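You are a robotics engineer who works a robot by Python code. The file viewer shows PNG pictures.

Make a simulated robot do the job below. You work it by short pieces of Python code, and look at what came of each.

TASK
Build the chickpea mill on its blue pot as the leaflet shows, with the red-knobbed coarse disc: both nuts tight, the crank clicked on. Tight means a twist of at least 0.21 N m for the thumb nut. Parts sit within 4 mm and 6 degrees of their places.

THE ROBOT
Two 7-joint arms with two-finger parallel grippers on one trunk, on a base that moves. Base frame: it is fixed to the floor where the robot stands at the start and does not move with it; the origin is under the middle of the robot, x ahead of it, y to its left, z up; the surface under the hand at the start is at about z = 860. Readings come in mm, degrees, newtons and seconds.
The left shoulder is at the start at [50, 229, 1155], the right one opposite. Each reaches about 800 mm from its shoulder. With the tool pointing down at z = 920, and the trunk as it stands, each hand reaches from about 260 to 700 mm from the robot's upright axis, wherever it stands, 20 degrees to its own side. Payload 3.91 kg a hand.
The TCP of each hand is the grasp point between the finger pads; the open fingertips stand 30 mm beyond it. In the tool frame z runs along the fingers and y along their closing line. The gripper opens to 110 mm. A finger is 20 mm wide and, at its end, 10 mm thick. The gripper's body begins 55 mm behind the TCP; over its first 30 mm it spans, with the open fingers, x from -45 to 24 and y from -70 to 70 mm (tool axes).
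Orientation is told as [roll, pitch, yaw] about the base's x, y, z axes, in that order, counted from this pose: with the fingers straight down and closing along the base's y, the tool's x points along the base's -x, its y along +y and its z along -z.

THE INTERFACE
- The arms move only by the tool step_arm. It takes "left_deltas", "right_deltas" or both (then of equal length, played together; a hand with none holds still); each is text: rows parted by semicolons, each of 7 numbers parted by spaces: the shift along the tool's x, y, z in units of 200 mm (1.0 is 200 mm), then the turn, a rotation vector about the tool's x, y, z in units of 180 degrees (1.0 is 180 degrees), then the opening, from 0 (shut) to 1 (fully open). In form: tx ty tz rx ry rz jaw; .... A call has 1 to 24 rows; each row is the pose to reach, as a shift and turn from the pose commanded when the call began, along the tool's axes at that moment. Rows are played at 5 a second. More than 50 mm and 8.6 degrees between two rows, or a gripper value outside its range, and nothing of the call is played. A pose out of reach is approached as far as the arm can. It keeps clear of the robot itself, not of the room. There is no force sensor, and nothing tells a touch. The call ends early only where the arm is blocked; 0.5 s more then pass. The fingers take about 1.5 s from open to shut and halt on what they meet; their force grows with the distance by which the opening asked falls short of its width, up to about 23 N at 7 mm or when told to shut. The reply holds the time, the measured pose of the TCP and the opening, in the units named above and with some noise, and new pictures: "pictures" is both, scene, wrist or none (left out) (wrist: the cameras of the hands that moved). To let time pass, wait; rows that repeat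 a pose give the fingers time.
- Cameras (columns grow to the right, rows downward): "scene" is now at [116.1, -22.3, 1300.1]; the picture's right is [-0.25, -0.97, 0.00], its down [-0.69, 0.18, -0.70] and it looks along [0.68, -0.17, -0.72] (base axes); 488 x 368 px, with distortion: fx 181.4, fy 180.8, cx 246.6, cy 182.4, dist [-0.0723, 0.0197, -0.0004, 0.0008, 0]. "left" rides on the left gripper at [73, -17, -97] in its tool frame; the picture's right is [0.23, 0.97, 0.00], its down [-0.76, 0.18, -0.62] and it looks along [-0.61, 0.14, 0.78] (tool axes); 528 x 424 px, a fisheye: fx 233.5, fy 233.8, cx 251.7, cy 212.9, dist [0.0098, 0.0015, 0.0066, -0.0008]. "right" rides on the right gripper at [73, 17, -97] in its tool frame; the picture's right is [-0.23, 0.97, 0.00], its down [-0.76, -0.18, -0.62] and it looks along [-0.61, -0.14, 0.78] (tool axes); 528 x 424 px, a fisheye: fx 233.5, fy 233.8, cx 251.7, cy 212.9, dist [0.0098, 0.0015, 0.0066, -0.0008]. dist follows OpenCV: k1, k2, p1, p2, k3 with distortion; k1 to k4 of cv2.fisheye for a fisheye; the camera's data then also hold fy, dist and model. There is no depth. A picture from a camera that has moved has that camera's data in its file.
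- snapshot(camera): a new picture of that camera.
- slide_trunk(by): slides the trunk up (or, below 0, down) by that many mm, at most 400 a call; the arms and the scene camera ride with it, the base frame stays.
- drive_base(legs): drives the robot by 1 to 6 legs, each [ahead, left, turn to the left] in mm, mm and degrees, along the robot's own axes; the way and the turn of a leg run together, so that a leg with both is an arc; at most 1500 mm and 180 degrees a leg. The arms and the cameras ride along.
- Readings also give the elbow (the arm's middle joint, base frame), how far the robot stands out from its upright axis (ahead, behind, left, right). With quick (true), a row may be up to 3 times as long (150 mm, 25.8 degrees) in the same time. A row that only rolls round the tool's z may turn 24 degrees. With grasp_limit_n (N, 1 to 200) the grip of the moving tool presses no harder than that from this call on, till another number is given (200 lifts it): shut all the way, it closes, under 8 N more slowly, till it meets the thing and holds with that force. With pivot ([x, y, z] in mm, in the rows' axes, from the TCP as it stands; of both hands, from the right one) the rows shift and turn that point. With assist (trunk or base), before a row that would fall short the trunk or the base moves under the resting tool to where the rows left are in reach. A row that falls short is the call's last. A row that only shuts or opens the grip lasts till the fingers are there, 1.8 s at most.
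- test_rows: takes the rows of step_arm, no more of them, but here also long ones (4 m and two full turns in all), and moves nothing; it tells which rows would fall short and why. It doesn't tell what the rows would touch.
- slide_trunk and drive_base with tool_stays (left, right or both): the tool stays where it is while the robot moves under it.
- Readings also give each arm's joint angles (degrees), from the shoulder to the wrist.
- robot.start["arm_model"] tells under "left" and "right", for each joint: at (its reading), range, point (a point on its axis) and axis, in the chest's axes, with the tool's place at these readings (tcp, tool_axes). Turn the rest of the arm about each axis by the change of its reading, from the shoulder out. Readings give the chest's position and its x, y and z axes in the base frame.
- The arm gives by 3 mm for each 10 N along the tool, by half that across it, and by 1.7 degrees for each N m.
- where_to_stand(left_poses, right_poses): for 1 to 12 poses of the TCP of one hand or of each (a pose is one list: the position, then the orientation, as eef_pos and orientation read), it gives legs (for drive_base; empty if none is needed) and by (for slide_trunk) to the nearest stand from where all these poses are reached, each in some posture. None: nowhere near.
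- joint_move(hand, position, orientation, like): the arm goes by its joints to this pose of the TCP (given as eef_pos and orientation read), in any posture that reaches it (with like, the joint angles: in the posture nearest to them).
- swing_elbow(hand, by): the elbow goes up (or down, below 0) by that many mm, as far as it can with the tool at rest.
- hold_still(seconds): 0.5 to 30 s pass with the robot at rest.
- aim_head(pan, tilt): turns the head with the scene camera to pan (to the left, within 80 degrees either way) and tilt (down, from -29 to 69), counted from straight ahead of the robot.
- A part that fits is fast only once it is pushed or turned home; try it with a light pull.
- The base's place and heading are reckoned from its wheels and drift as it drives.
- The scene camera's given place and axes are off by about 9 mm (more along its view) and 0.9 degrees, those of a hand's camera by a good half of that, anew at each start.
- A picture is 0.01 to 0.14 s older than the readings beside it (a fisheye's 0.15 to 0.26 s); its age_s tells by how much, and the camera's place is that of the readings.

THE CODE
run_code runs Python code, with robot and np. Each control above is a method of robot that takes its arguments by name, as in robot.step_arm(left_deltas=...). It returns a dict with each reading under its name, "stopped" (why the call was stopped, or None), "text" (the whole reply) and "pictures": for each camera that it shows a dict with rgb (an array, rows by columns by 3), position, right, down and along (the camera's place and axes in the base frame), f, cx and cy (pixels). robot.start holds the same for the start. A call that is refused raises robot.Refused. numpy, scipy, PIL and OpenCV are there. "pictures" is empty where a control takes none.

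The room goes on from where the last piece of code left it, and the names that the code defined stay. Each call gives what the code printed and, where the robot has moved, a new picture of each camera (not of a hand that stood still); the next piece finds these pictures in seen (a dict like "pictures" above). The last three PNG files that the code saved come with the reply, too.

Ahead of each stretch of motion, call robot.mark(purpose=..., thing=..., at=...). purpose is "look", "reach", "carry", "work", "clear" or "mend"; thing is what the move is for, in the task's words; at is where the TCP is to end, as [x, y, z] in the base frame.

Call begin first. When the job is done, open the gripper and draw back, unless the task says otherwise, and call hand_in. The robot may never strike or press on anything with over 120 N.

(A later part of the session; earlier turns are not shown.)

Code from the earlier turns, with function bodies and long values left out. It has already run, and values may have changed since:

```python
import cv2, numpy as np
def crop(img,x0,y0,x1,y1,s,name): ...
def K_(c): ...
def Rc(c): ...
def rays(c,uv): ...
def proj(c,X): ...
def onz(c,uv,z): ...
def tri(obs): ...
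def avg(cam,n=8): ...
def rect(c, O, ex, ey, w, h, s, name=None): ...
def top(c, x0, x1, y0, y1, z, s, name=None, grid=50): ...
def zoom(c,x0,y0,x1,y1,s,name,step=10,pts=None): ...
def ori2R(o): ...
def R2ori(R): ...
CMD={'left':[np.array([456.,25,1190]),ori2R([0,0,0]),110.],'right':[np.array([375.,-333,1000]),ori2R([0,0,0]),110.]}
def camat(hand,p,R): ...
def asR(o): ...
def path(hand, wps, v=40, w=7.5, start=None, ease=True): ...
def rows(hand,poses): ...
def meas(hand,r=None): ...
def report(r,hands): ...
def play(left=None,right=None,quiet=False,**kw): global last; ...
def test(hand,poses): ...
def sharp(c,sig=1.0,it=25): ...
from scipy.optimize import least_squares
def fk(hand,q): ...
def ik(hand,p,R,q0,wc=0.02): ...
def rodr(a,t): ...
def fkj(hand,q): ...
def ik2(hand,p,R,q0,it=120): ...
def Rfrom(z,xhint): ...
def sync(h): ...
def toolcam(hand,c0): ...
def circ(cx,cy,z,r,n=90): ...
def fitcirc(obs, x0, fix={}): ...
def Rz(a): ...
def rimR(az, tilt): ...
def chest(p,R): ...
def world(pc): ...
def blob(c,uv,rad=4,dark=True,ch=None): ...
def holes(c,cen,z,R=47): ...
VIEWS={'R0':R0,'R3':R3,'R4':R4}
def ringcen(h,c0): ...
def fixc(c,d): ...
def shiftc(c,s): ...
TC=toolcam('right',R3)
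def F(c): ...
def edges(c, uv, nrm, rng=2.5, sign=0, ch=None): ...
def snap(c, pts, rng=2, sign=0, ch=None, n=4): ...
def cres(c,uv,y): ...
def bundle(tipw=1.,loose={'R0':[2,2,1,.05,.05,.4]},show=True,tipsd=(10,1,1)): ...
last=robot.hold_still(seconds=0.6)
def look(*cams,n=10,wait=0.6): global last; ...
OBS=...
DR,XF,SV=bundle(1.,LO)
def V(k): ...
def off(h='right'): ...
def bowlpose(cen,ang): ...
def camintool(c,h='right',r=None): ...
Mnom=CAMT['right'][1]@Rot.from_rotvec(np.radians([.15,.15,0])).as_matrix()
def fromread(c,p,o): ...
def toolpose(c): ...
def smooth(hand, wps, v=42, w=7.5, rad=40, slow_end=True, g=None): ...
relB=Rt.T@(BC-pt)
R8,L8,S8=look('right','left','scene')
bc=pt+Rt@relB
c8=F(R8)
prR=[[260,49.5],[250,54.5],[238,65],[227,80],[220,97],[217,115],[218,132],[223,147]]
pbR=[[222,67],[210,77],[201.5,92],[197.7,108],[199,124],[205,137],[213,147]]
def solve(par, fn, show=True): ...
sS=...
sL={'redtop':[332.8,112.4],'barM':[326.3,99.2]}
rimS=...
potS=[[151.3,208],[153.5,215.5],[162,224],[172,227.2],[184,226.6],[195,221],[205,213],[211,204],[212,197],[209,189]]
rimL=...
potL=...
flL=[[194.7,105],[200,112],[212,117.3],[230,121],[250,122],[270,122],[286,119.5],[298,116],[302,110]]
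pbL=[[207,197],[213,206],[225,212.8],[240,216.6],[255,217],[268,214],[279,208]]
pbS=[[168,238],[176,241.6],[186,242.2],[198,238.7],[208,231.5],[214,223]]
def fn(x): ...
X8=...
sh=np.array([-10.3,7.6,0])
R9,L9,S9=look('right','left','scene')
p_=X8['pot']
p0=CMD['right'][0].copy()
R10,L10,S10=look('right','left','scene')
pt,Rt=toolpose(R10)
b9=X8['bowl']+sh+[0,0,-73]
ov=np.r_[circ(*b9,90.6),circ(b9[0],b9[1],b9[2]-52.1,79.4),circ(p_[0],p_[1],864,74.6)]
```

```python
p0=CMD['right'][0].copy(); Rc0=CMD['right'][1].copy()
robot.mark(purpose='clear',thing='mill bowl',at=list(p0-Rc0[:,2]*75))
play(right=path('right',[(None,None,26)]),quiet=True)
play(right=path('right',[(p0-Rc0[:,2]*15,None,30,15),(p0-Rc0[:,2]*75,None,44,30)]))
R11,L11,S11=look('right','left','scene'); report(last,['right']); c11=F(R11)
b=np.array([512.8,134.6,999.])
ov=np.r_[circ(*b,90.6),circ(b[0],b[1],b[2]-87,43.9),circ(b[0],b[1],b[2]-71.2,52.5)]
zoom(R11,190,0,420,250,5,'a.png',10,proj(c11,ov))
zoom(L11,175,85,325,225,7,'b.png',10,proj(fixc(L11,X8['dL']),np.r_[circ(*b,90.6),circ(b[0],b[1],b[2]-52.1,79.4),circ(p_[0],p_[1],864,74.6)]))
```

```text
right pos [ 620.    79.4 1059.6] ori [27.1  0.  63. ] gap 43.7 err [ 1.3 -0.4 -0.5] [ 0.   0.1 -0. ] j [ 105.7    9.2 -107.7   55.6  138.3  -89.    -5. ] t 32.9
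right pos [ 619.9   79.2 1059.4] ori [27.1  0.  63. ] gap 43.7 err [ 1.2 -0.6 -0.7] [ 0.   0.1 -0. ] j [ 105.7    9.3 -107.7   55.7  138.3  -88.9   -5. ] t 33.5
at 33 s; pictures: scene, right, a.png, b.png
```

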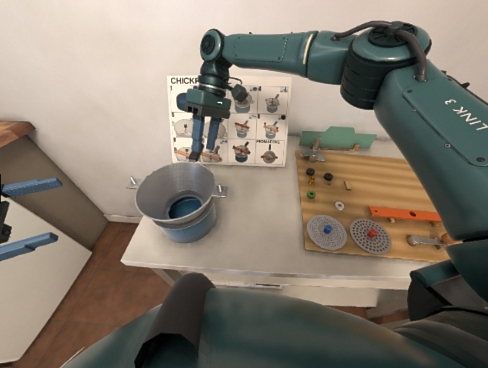

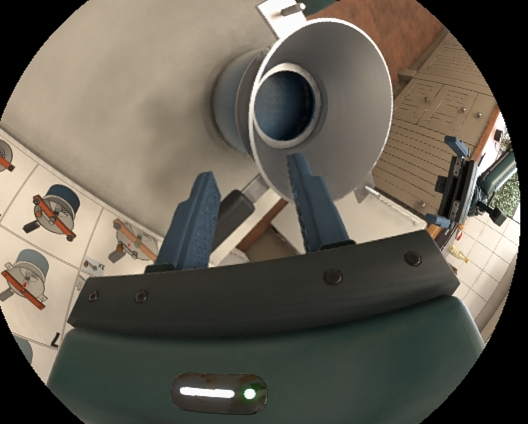

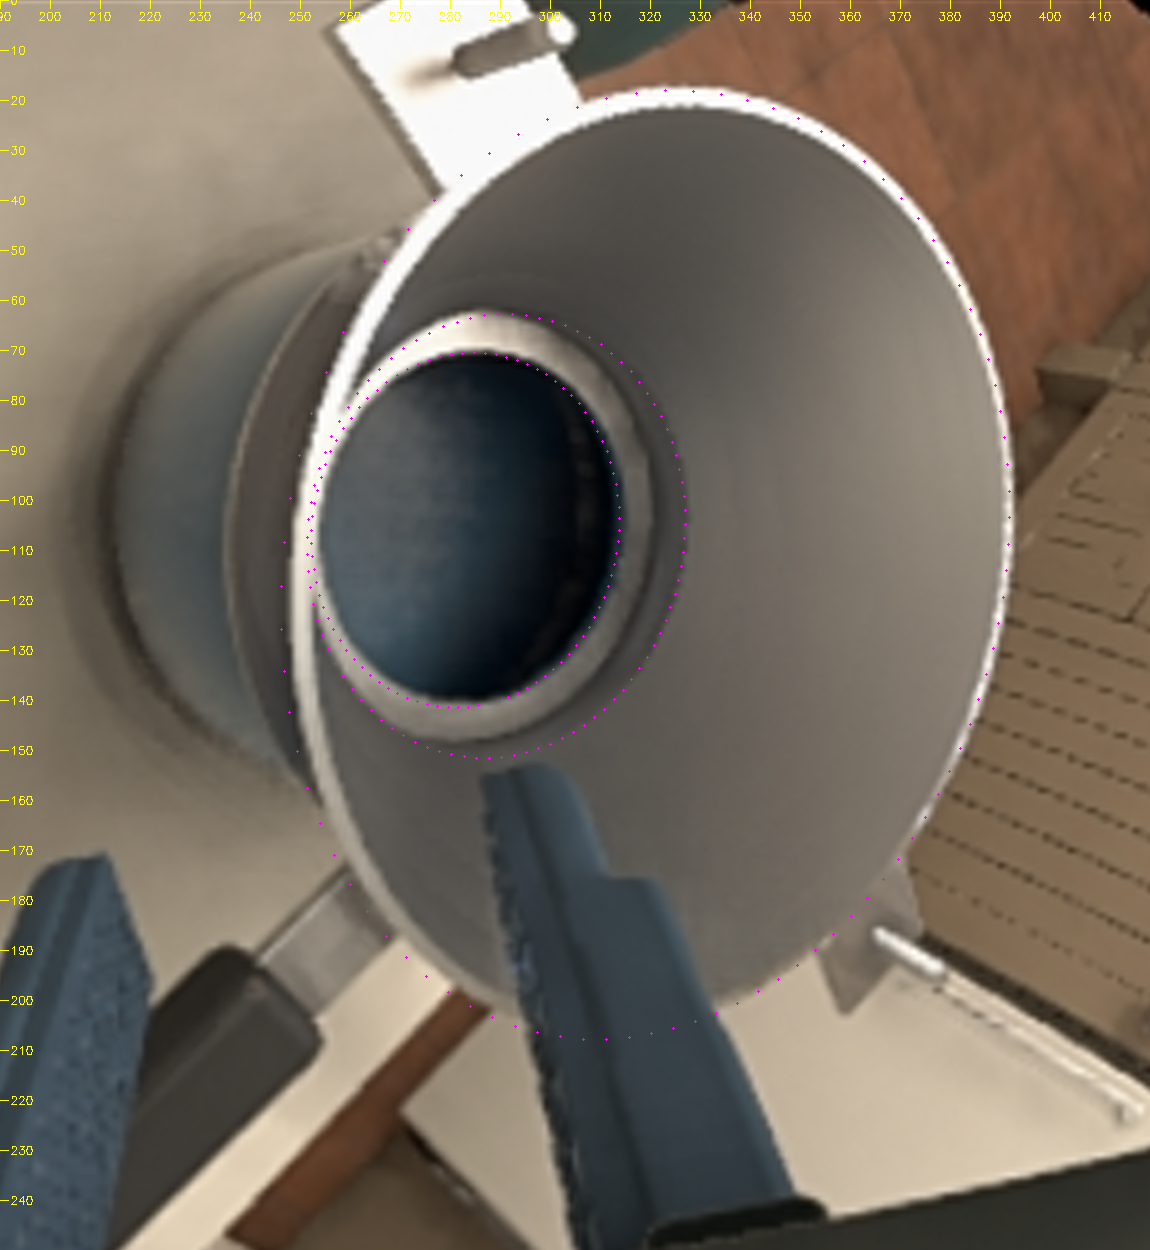

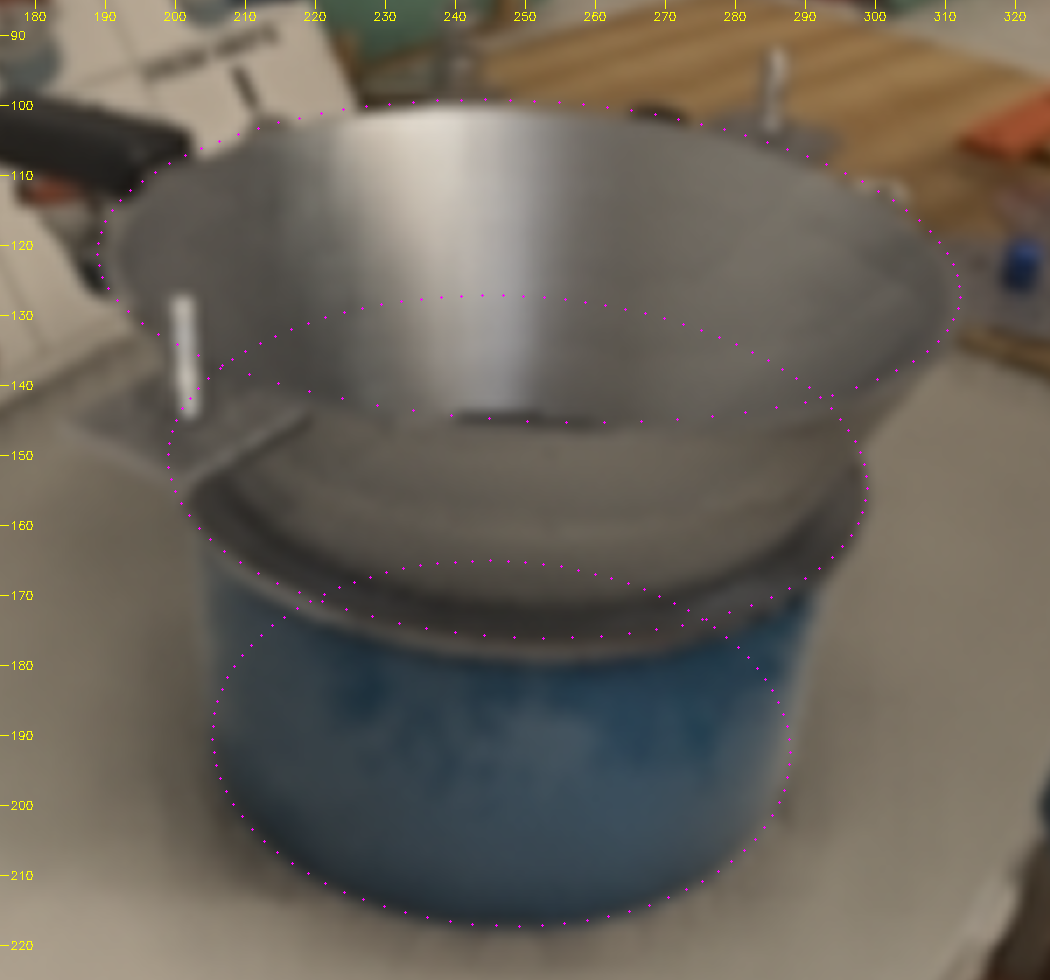

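```python
VIEWS['R11']=R11
Rd=ori2R([0,0,15]); pk=np.array([476.4,-354,903.])
pl=smooth('right',[([565,-60,1070],ori2R([16,0,45]),44),([490,-320,1000],Rd,44),(pk+[0,0,45],Rd,44)],v=45,w=8)
r=test('right',pl); assert 'every row' in r['text']
robot.mark(purpose='reach',thing='red-knobbed coarse disc',at=list(pk))
play(right=pl)
R12=look('right'); report(last,['right']); VIEWS['R12']=R12; print(toolpose(R12)[0]-CMD['right'][0])
zoom(R12,60,60,420,290,3.8,'a.png',20,proj(F(R12),[XF[k][:3] for k in XF]))
```

```text
every row is in reach
right pos [ 476.4 -351.9  947.3] ori [ 0.1 -0.1 15.2] gap 43.7 err [ 0.   2.1 -0.7] [ 0.1 -0.1  0.2] j [ 122.2  105.5 -122.5  136.2   83.5  -95.1   33.1] t 36.2
right pos [ 476.6 -351.9  947.6] ori [ 0.   0.  15.2] gap 43.7 err [ 0.2  2.1 -0.4] [0.  0.  0.2] j [ 122.3  105.3 -122.4  136.1   83.6  -95.2   33.3] t 36.8
[-1.1  2.3 -0.5]
at 37 s; pictures: scene, right, a.png
```

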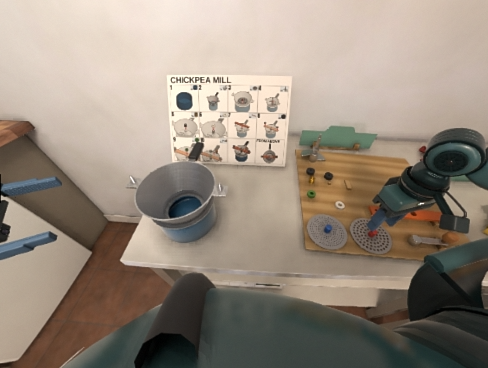

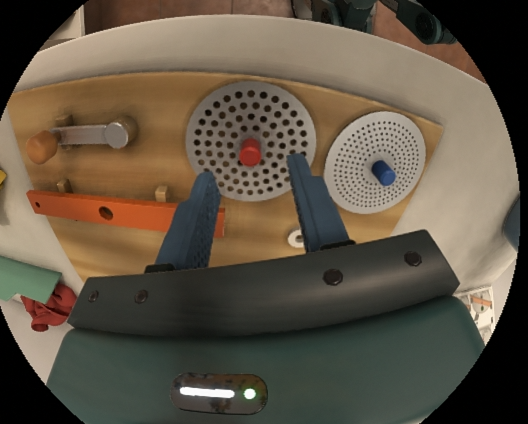

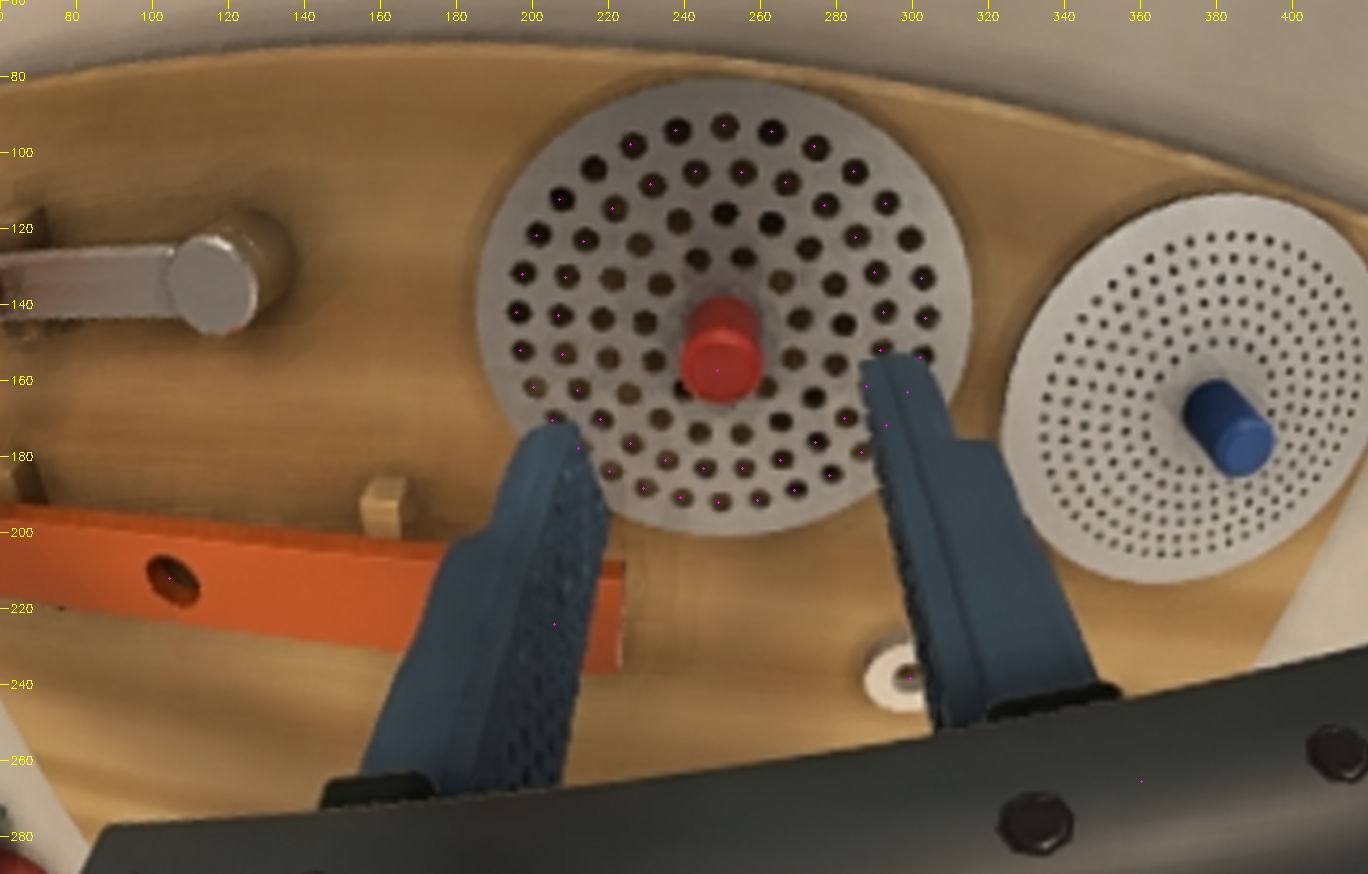

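```python
c12=F(R12)
for k in list(XF):
    if k[0]=='h' and k[1:].isdigit():
        u=proj(c12,XF[k])[0]
        if (u[1]<150 or 222<u[0]<282): 
            b=blob(R12,u,4.8 if u[1]<160 else 4)
            if np.linalg.norm(b-u)<1.5: OBS.append(('R12',k,b,.35))
OBS+=[('R12','barM',blob(R12,[105.5,213],9),1),('R12','redtop',np.array([249.7,157]),.5),('R12','barR',blob(R12,[37,204.5],4.6),1),('R3','barR',np.array([3,119.5]),.3)]
LO={'R0':[2,2,1,.1,.1,.4],'R3':[1,1,1.5,.15,.15,.3],'R4':[.8,.8,.8,.15,.15,.15],'R5':[.7,.7,.7,.1,.1,.1],'R12':[.7,.7,.7,.1,.1,.1]}
DR,XF,SV=bundle(1.,LO)
c12=V('R12')
de=snap(R12,[[185.5,140],[189,118],[203,98],[225,84.5],[250,80.5],[275,85],[298,99],[312,119],[316,140]],1.5)
de2=snap(R12,[[226,198],[240,200.3],[255,200.7],[270,198.7],[284,193.5]],1.5)
dz=np.mean([XF[k][2] for k in XF if k[0]=='h' and k[1:].isdigit()])
print('disc',fitcirc([(c12,de),(c12,de2)],[476,-354,dz,52],{2:dz}))
print('knob w',np.linalg.norm(np.diff(onz(c12,[[239,157],[260.7,157]],XF['redtop'][2]),axis=0)))
zoom(R12,15,100,145,230,9,'a.png',10)
```

```text
d [ 0.81  1.88  3.63 -0.07 -0.4  -0.44] sd [0.41 1.46 1.73 0.14 0.15 0.12] chi2 61.54162121414882 n 561 cam in tool [ 68.68  17.24 -95.04]
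tip dz,dx,dy [-1.96 -0.18  0.67] [2.32 0.19 0.34] res [ 0.16  0.46 -0.34 -0.51 -0.31 -0.08  0.29  0.53  0.08 -0.4   0.12  0.07]
R0 [ 0.69  0.62 -0.11 -0.   -0.01  0.41]
R12 [-0.05 -0.21  0.14  0.01  0.01 -0.04]
R3 [-0.25  0.39  2.13 -0.   -0.01 -0.12]
R4 [ 0.16 -0.02 -0.1  -0.03 -0.04 -0.05]
R5 [-0.04 -0.04 -0.4   0.02  0.    0.05]
barL [ 542.7 -390.1  887.9]
barM [ 534.  -493.7  887.8]
barR [ 525.1 -595.3  889.4]
blade [ 780.4 -310.1  872.9]
collar [ 604.1 -218.8  883.7]
nutA [ 687.5 -294.7  884.7]
nutB [ 709.2 -238.1  885.1]
redtop [ 476.3 -353.6  888.3]
studNbase [ 598.5 -519.5  958. ]
studNtop [ 598.7 -520.7  979.1]
washer [ 570.2 -298.8  873.7]
rim [ 703.  -527.2  958.4   90.5]
hole [ 703.3 -527.3  871.    43.8]
disc z 870.8969460628157
disc (array([ 475.5, -353.4,  870.9,   52.1]), np.float64(0.12616856434091572))
knob w 15.671749061866498
at 37 s; pictures: a.png
```

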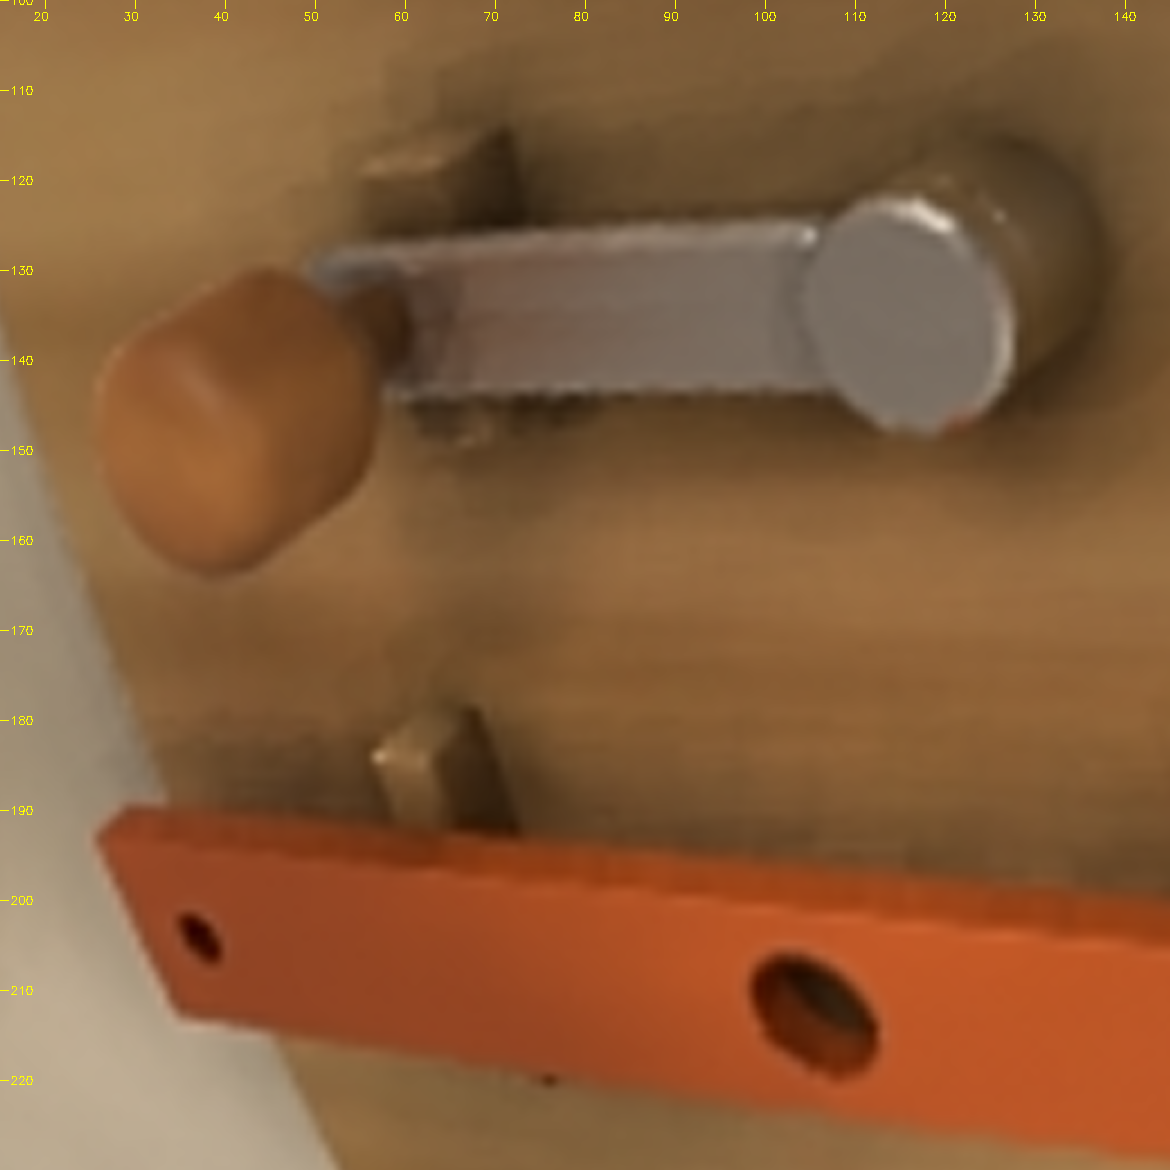

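```python
def est(c,h='right'):
    # best guess of the true TCP: mean of the reading and the picture's place
    return (toolpose(c)[0]*.6+meas(h)[0]*.4)
e=est(R12)-CMD['right'][0]; print(e)
pk=np.array([475.7,-353.5,903.])
play(right=path('right',[(pk-e+[0,0,12],None,32,18),(pk-e,None,28,8),(None,None,0)]))
R13=look('right'); report(last,['right']); print(est(R13)-pk)
zoom(R13,150,60,360,260,5,'a.png',10,proj(F(R13),circ(475.5,-353.4,870.9,52.1)))
```

```text
[-0.6  2.2 -0.4]
right pos [ 476.8 -356.2  904.4] ori [ 0.   0.2 15.1] gap 15.2 err [ 0.5 -0.5  1. ] [-0.1  0.2  0.1] j [ 114.5  104.5 -126.4  134.1   77.   -85.4   32.5] t 38.7
right pos [ 476.9 -356.2  904.4] ori [ 0.   0.2 15.1] gap 15.2 err [ 0.6 -0.5  1. ] [-0.1  0.2  0.1] j [ 114.5  104.5 -126.4  134.1   77.   -85.4   32.5] t 39.3
[ 0.6 -2.5  1.3]
at 39 s; pictures: scene, right, a.png
```

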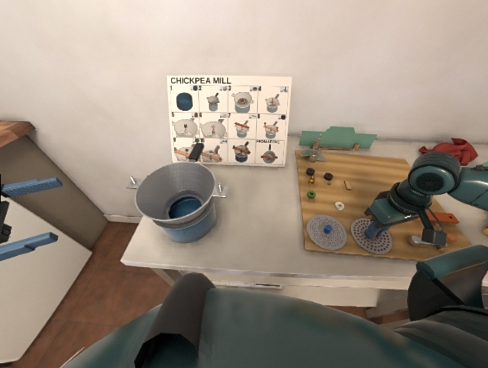

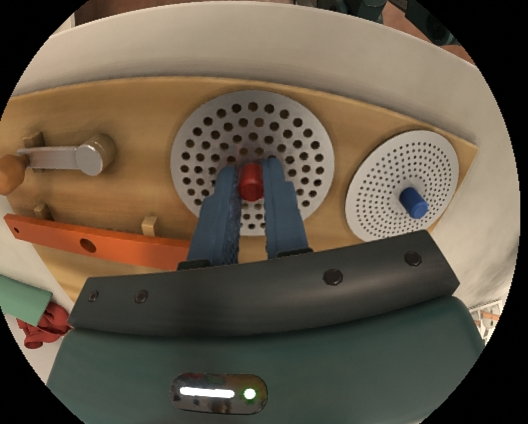

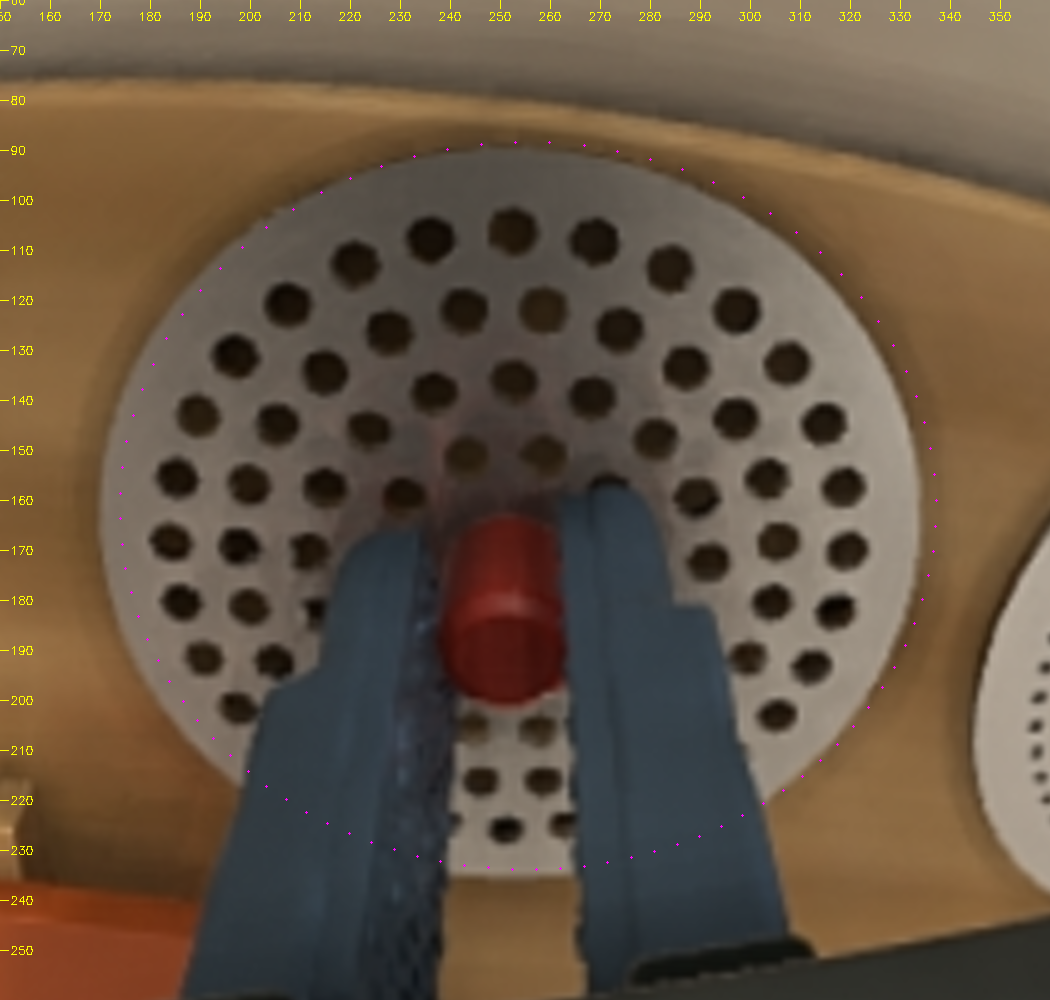

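```python
TCF=fixc(TC,DR)   # calibrated camera in the tool frame
def intool(c): 
    e=dict(c); 
    for k in ('position','right','down','along'): e[k]=TCn[k]
    return e
TCn=dict(TC); TCn['position']=np.array([72.4,17.2,-96.7]); TCn['right'],TCn['down'],TCn['along']=Mnom.T; TCn=fixc(TCn,DR)
de=snap(R13,[[170.3,160],[175,135],[192,112],[220,95],[252,89.5],[285,96],[312,113],[329,137],[334,162],[327,190],[310,212]],1.5)
de2=snap(R13,[[171,175],[178,195],[194,213]],1.5); de3=snap(R13,[[243,235.3],[252,235.7],[262,235.3]],1.5)
ct=intool(R13); d_,e_=fitcirc([(ct,de),(ct,de2),(ct,de3)],[0,0,33,52.1],{3:52.1}); print('disc in tool',d_,e_)
relD=d_[:3]
p0=CMD['right'][0].copy(); MILL=np.array([512.3,135,999.])
Rq=ori2R([0,0,20]); tgt=np.array([MILL[0],MILL[1],1030])-Rq@relD; print(tgt)
pl=smooth('right',[(p0+[0,0,70],None,None),([490,-150,1085],Rq,None),([tgt[0],tgt[1],1085],Rq,None),(tgt,Rq,None)],v=45,rad=50)
r=test('right',pl); assert 'every row' in r['text']
for a in pl: print(a[0],end=' ')
robot.mark(purpose='carry',thing='red-knobbed coarse disc',at=[tgt[0],tgt[1],948])
play(right=pl)
R14,L14=look('right','left'); report(last,['right']); print(est(R14)-CMD['right'][0]); VIEWS['R14']=R14
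zoom(R14,60,0,440,290,3.6,'a.png',20,proj(F(R14),np.r_[circ(*MILL,90.6),circ(MILL[0],MILL[1],912,43.9)]))
```

```text
disc in tool [-0.4  0.2 32.2 52.1] 0.0881459251594724
[ 512.   134.7 1062.2]
every row is in reach
[ 476.3 -355.7  926.8] [ 477.  -344.6  966.8] [ 479.  -314.4  995.8] [ 481.5 -277.2 1016. ] [ 484.  -240.  1036.2] [ 486.5 -202.8 1056.4] [ 489.1 -164.5 1074.2] [ 492.1 -123.4 1083.6] [ 495.3  -81.2 1085. ] [ 498.6  -38.9 1085. ] [ 501.8    3.3 1085. ] [ 505.1   45.6 1085. ] [ 508.4   87.9 1084.9] [ 511.6  129.5 1078.7] [ 512.   134.7 1062.2] right pos [ 513.5  132.9 1059.6] ori [ 0.1 -0.3 19.9] gap 15.2 err [ 1.5 -1.8 -2.6] [ 0.2 -0.2 -0.1] j [ 113.6    1.1 -102.3   80.9  115.2  -82.9   71.4] t 43.1
right pos [ 513.7  132.8 1059.6] ori [ 0.1 -0.3 19.9] gap 15.2 err [ 1.7 -1.9 -2.6] [ 0.2 -0.2 -0.1] j [ 113.6    1.1 -102.3   80.9  115.2  -82.9   71.4] t 43.7
[ 2.  -2.1 -2.4]
at 44 s; pictures: scene, right, a.png
```

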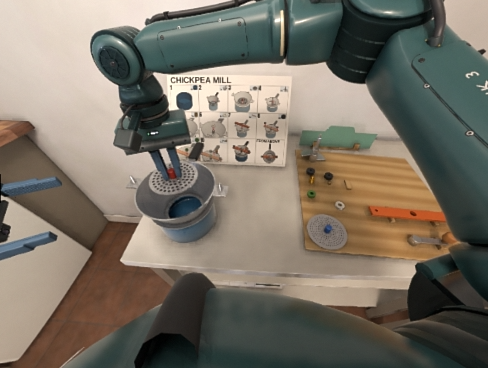

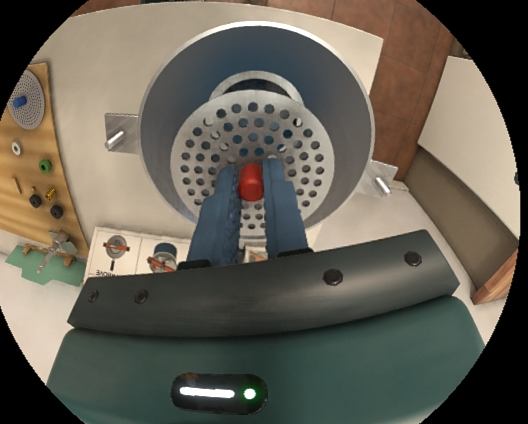

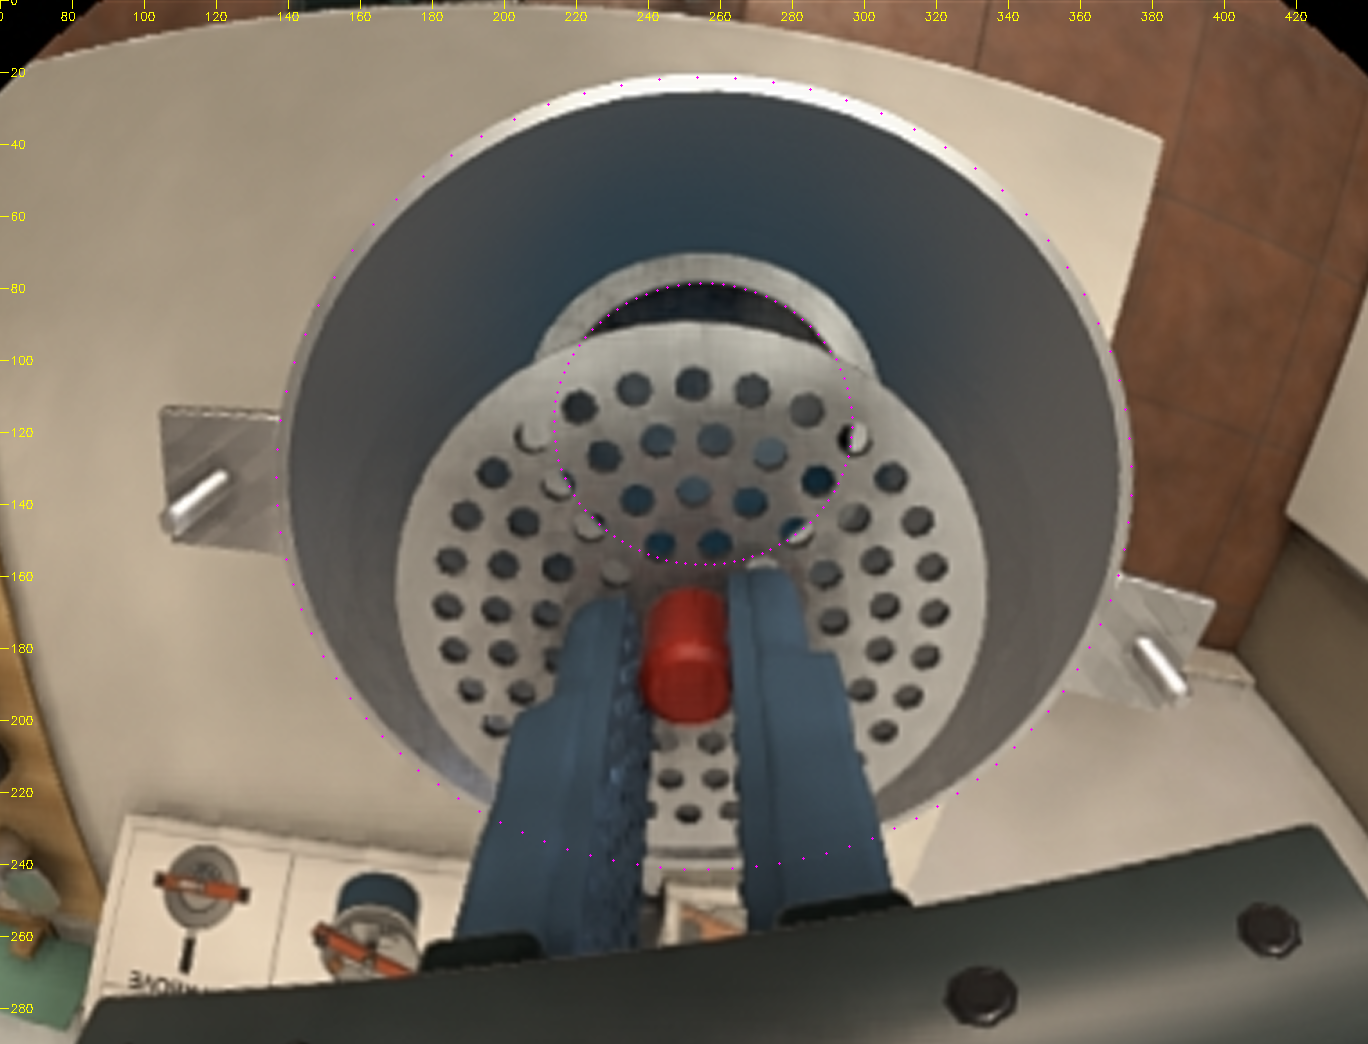

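```python
def autocirc(c,y0,ang=None,rng=2.5,fix={},sign=0,n=120,mask=None,it=2,minc=8,ch=None,sd=None):
    y=np.array(y0,float)
    for k in range(it):
        a=np.linspace(0,2*np.pi,n,endpoint=False)
        if ang is not None: a=a[np.any([((np.degrees(a)-lo)%360)<=((hi-lo)%360) for lo,hi in ang],0)]
        v=np.c_[np.cos(a),np.sin(a),0*a]; Q=np.r_[y[:3]]+v*y[3]; uv=proj(c,Q); t=proj(c,Q+np.c_[-v[:,1],v[:,0],0*a]*.1)-uv; t/=np.linalg.norm(t,axis=1)[:,None]
        nr=np.c_[t[:,1],-t[:,0]]; nr*=np.sign(((proj(c,Q+v*.1)-uv)*nr).sum(1))[:,None]
        e,g,ok=edges(c,uv,nr,rng if k==0 else min(rng,1.5),sign,ch); ok&=(g>minc)&(uv[:,1]>3)&(np.hypot(uv[:,0]-251.7,uv[:,1]-212.9)<260)
        if mask is not None: ok&=mask(uv)
        free=[i for i in range(4) if i not in fix]
        def full(x):
            z=y.copy(); z[free]=x
            for i,w in fix.items(): z[i]=w
            return z
        s=least_squares(lambda x:cres(c,e[ok],full(x)),y[free],loss='cauchy',f_scale=.3); y=full(s.x)
    return y,e[ok],np.median(np.abs(s.fun))
def freemask(gap):
    # pixels of the right camera that the hand doesn't hide
    m=np.ones((424,528),np.uint8); cv2.fillPoly(m,[np.array([[60,330],[86,274],[432,226],[470,300],[528,330],[528,424],[0,424],[0,400]])],0)
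    for s in (1,-1):
        pts=[[x,s*(gap/2+y),z] for x in (-11,11) for y,z in ((-.5,29),(11,29),(18,12),(-.5,-55),(22,-50))]
        cv2.fillConvexPoly(m,cv2.convexHull(proj(TCn,pts).round().astype(np.int32)),0)
    m=cv2.erode(m,np.ones((5,5),np.uint8))
    return lambda uv:m[np.clip(uv[:,1].round().astype(int),0,423),np.clip(uv[:,0].round().astype(int),0,527)]>0
def millfit(R_,gap,name=None,y0=None,ang=None):
    c=F(R_); m0=MILL if y0 is None else y0
    y,e,r=autocirc(c,[*m0,90.55],ang,3,{3:90.55},mask=freemask(gap),it=3)
    print('rim',np.round(y,2).tolist(),len(e),round(r,2)); 
    if name: zoom(R_,0,0,528,290,2.7,name,20,e)
    return y[:3]
m=millfit(R14,15.2,'a.png'); pt,Rt=toolpose(R14); print('disc',pt+Rt@relD)
m11=millfit(R11,43.7,'b.png')
```

```text
rim [511.28, 135.99, 996.65, 90.55] 72 0.25
disc [ 514.6  132.7 1027.8]
rim [511.29, 134.7, 999.65, 90.55] 89 0.12
at 44 s; pictures: a.png, b.png
```

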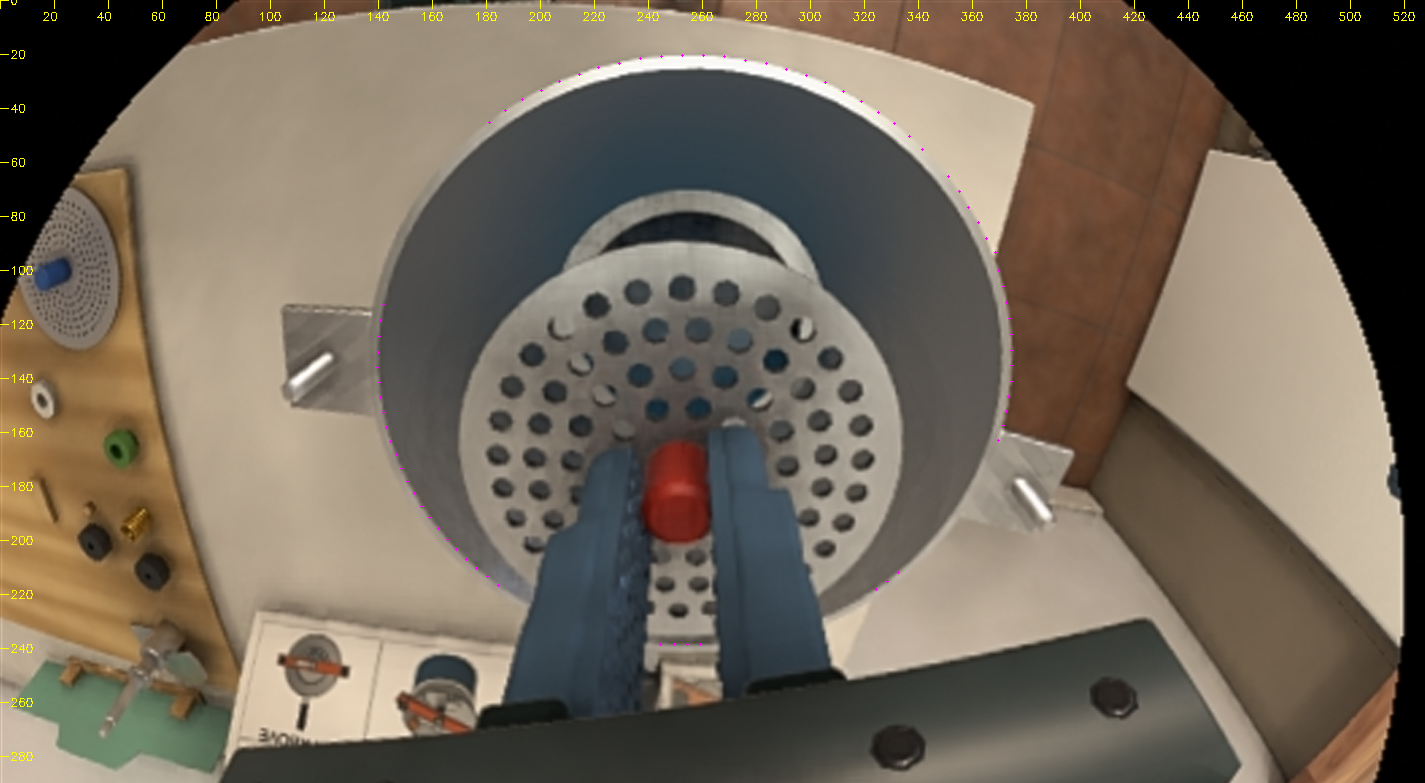

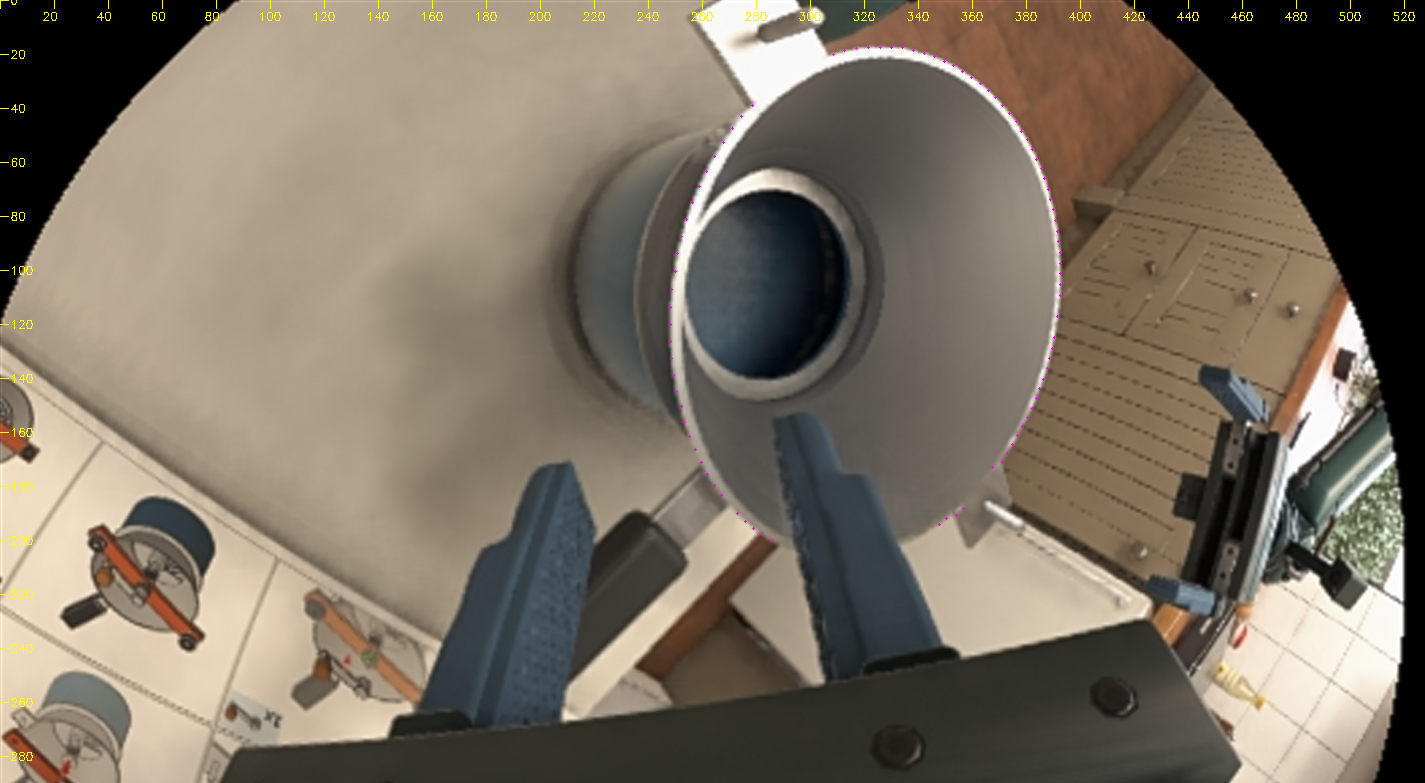

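```python
y,e,r=autocirc(F(R11),[*m11,88],None,2,{2:m11[2]},sign=1,mask=freemask(43.7),it=3,minc=5); print(y,len(e),r); RIN=y[3]
def millfit(R_,gap,name=None,y0=None,ang=None):
    c=F(R_); m0=MILL if y0 is None else y0
    y,e,r=autocirc(c,[*m0,RIN],ang,4,{3:RIN},sign=1,mask=freemask(gap),it=3,minc=5,n=180)
    print('rim',np.round(y,2).tolist(),len(e),round(r,2)); 
    if name: zoom(R_,0,0,528,290,2.7,name,20,e)
    return y[:3]
m=millfit(R14,15.2,'a.png')
MILL=np.array([511.6,135.2,999.])
tgt=np.array([MILL[0],MILL[1],936.])-Rq@relD; print(tgt)
play(right=path('right',[(tgt+[-.5,.5,25],None,None,35),(tgt+[-.5,.5,0],None,None,13)]))
R15=look('right'); report(last,['right']); print(est(R15)-CMD['right'][0]); pt,Rt=toolpose(R15); print('disc',pt+Rt@relD)
m=millfit(R15,15.2,'b.png')
```

```text
[511.5 134.5 999.6  87.1] 94 0.1245373189940179
rim [511.37, 134.77, 1000.04, 87.07] 139 0.09
[511.3 134.9 968.2]
right pos [511.8 133.3 966. ] ori [ 0.1 -0.3 19.9] gap 15.2 err [ 1.  -2.1 -2.2] [ 0.2 -0.2 -0.1] j [ 105.1    0.1 -108.5   83.9  107.5  -73.9   74.6] t 45.0
right pos [511.8 133.4 966.3] ori [ 0.1 -0.3 19.9] gap 15.2 err [ 1.  -2.  -1.9] [ 0.2 -0.2 -0.1] j [ 105.2    0.1 -108.5   83.9  107.5  -73.9   74.5] t 45.6
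[ 1.3 -2.3 -1.9]
disc [512.8 133.1 934. ]
rim [511.23, 135.2, 999.55, 87.07] 57 0.1
at 46 s; pictures: scene, right, a.png, b.png
```

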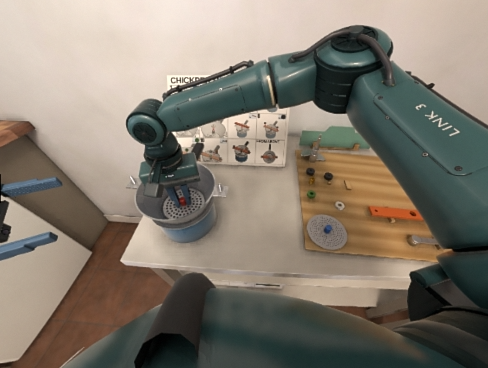

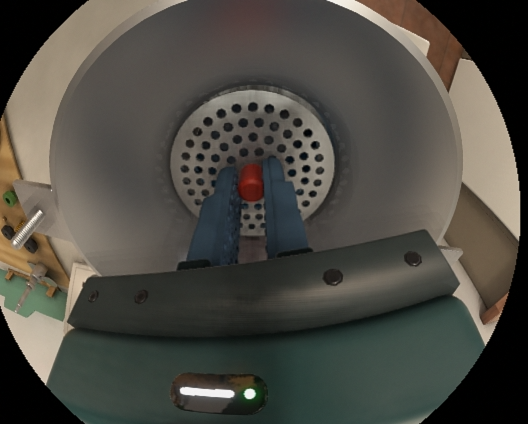

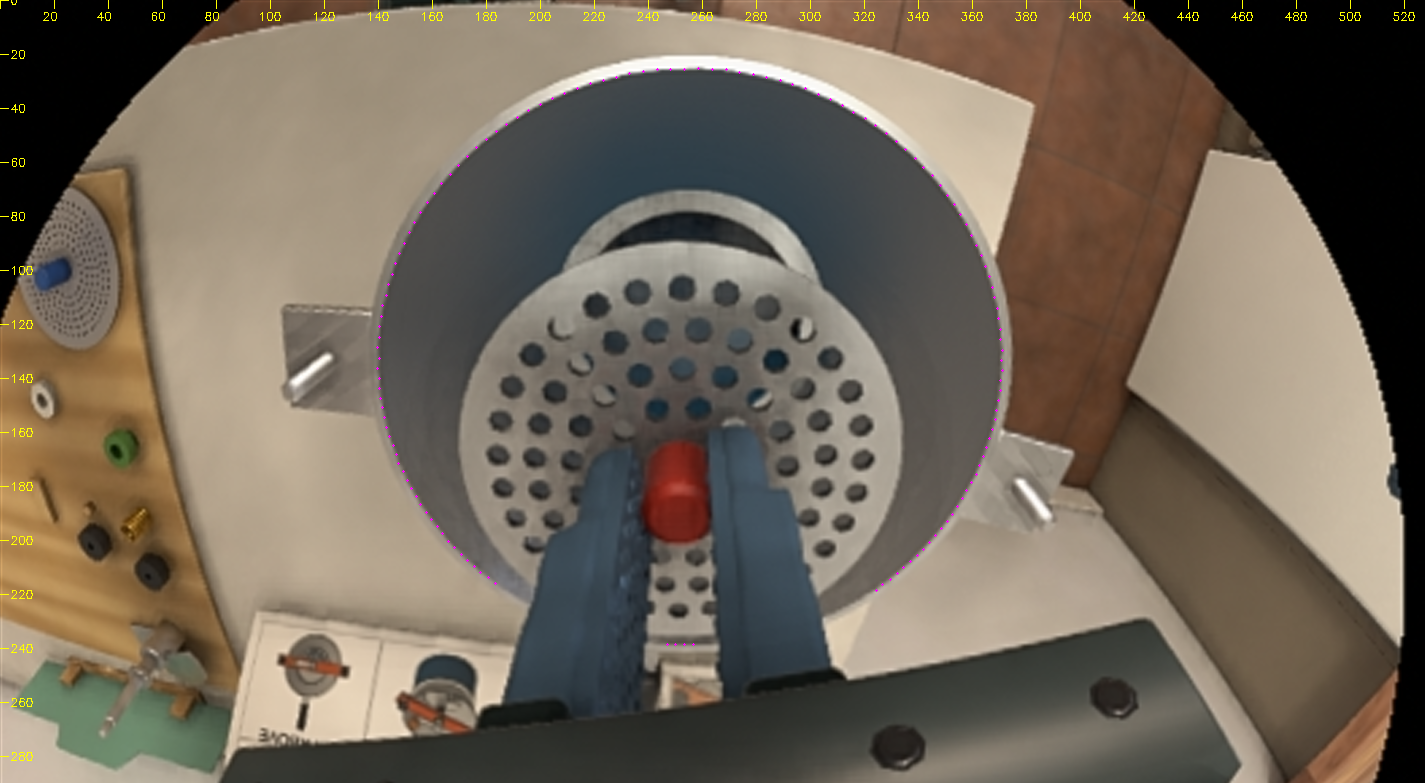

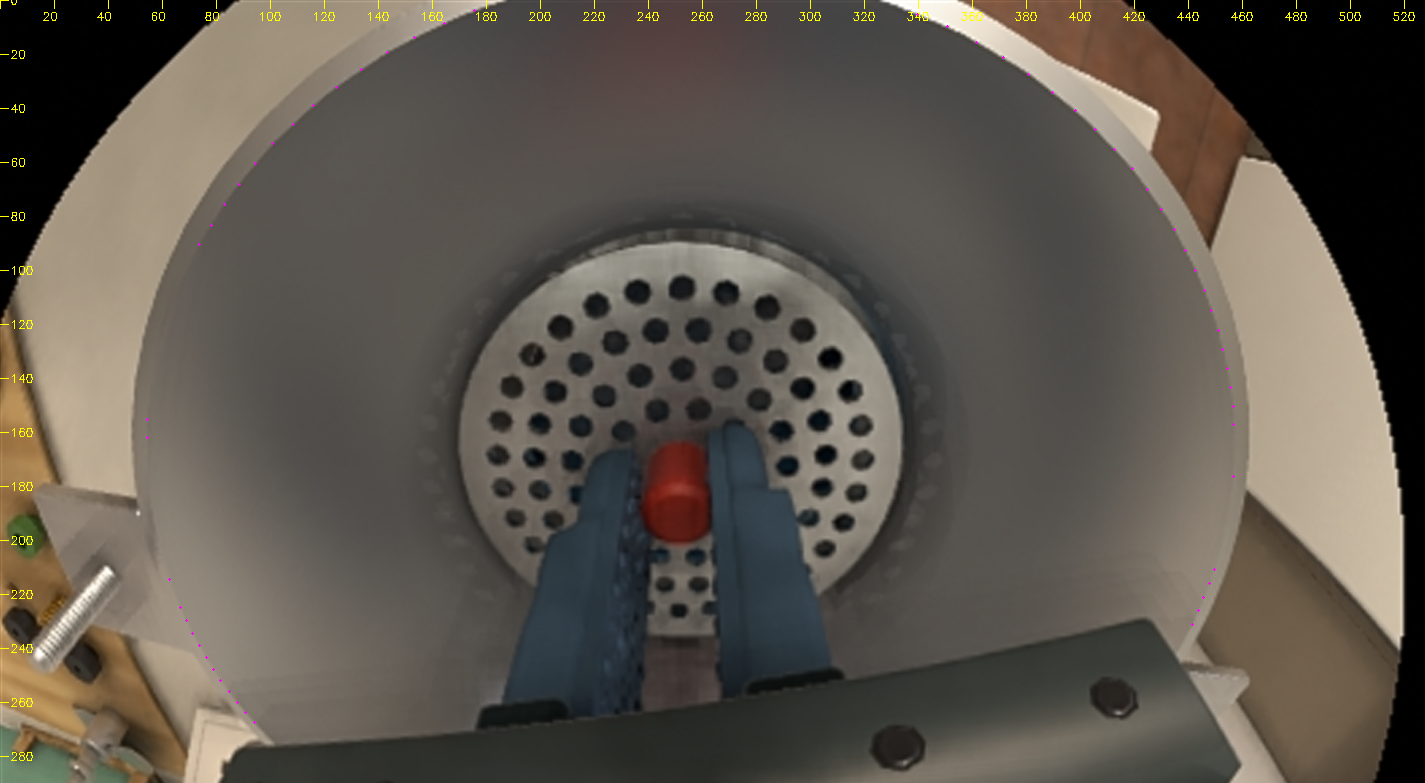

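```python
MILL=np.array([511.3,135.0,999.7])
p0=CMD['right'][0].copy(); d=np.array([-1.5,2.0,0])
play(right=path('right',[(p0+d+[0,0,-2],None,None,3),(p0+d+[0,0,-15],None,None,5),(p0+d+[0,0,-19.5],None,None,2.5)]))
R16=look('right'); report(last,['right']); print(est(R16)-CMD['right'][0]); pt,Rt=toolpose(R16); print('disc',pt+Rt@relD)
m=millfit(R16,15.2,'b.png')
ct=intool(R16); print(autocirc(ct,[*relD,52.1],None,2,{3:52.1},mask=freemask(15.2))[0])
```

```text
right pos [510.  135.2 948.1] ori [-0.1  0.1 19.8] gap 15.2 err [ 0.7 -2.2 -0.6] [-0.1  0.1 -0.2] j [ 103.6   -1.2 -110.    82.8  106.8  -72.4   74.7] t 47.4
right pos [510.1 135.2 947.9] ori [-0.1  0.1 19.8] gap 15.1 err [ 0.8 -2.2 -0.8] [-0.1  0.1 -0.2] j [ 103.6   -1.2 -110.    82.7  106.8  -72.4   74.7] t 48.0
[ 1.5 -1.8  0.1]
disc [511.5 136.  917.1]
rim [511.58, 135.12, 1000.3, 87.07] 62 0.11
[-1.2  0.  31.2 52.1]
at 48 s; pictures: scene, right, b.png
```

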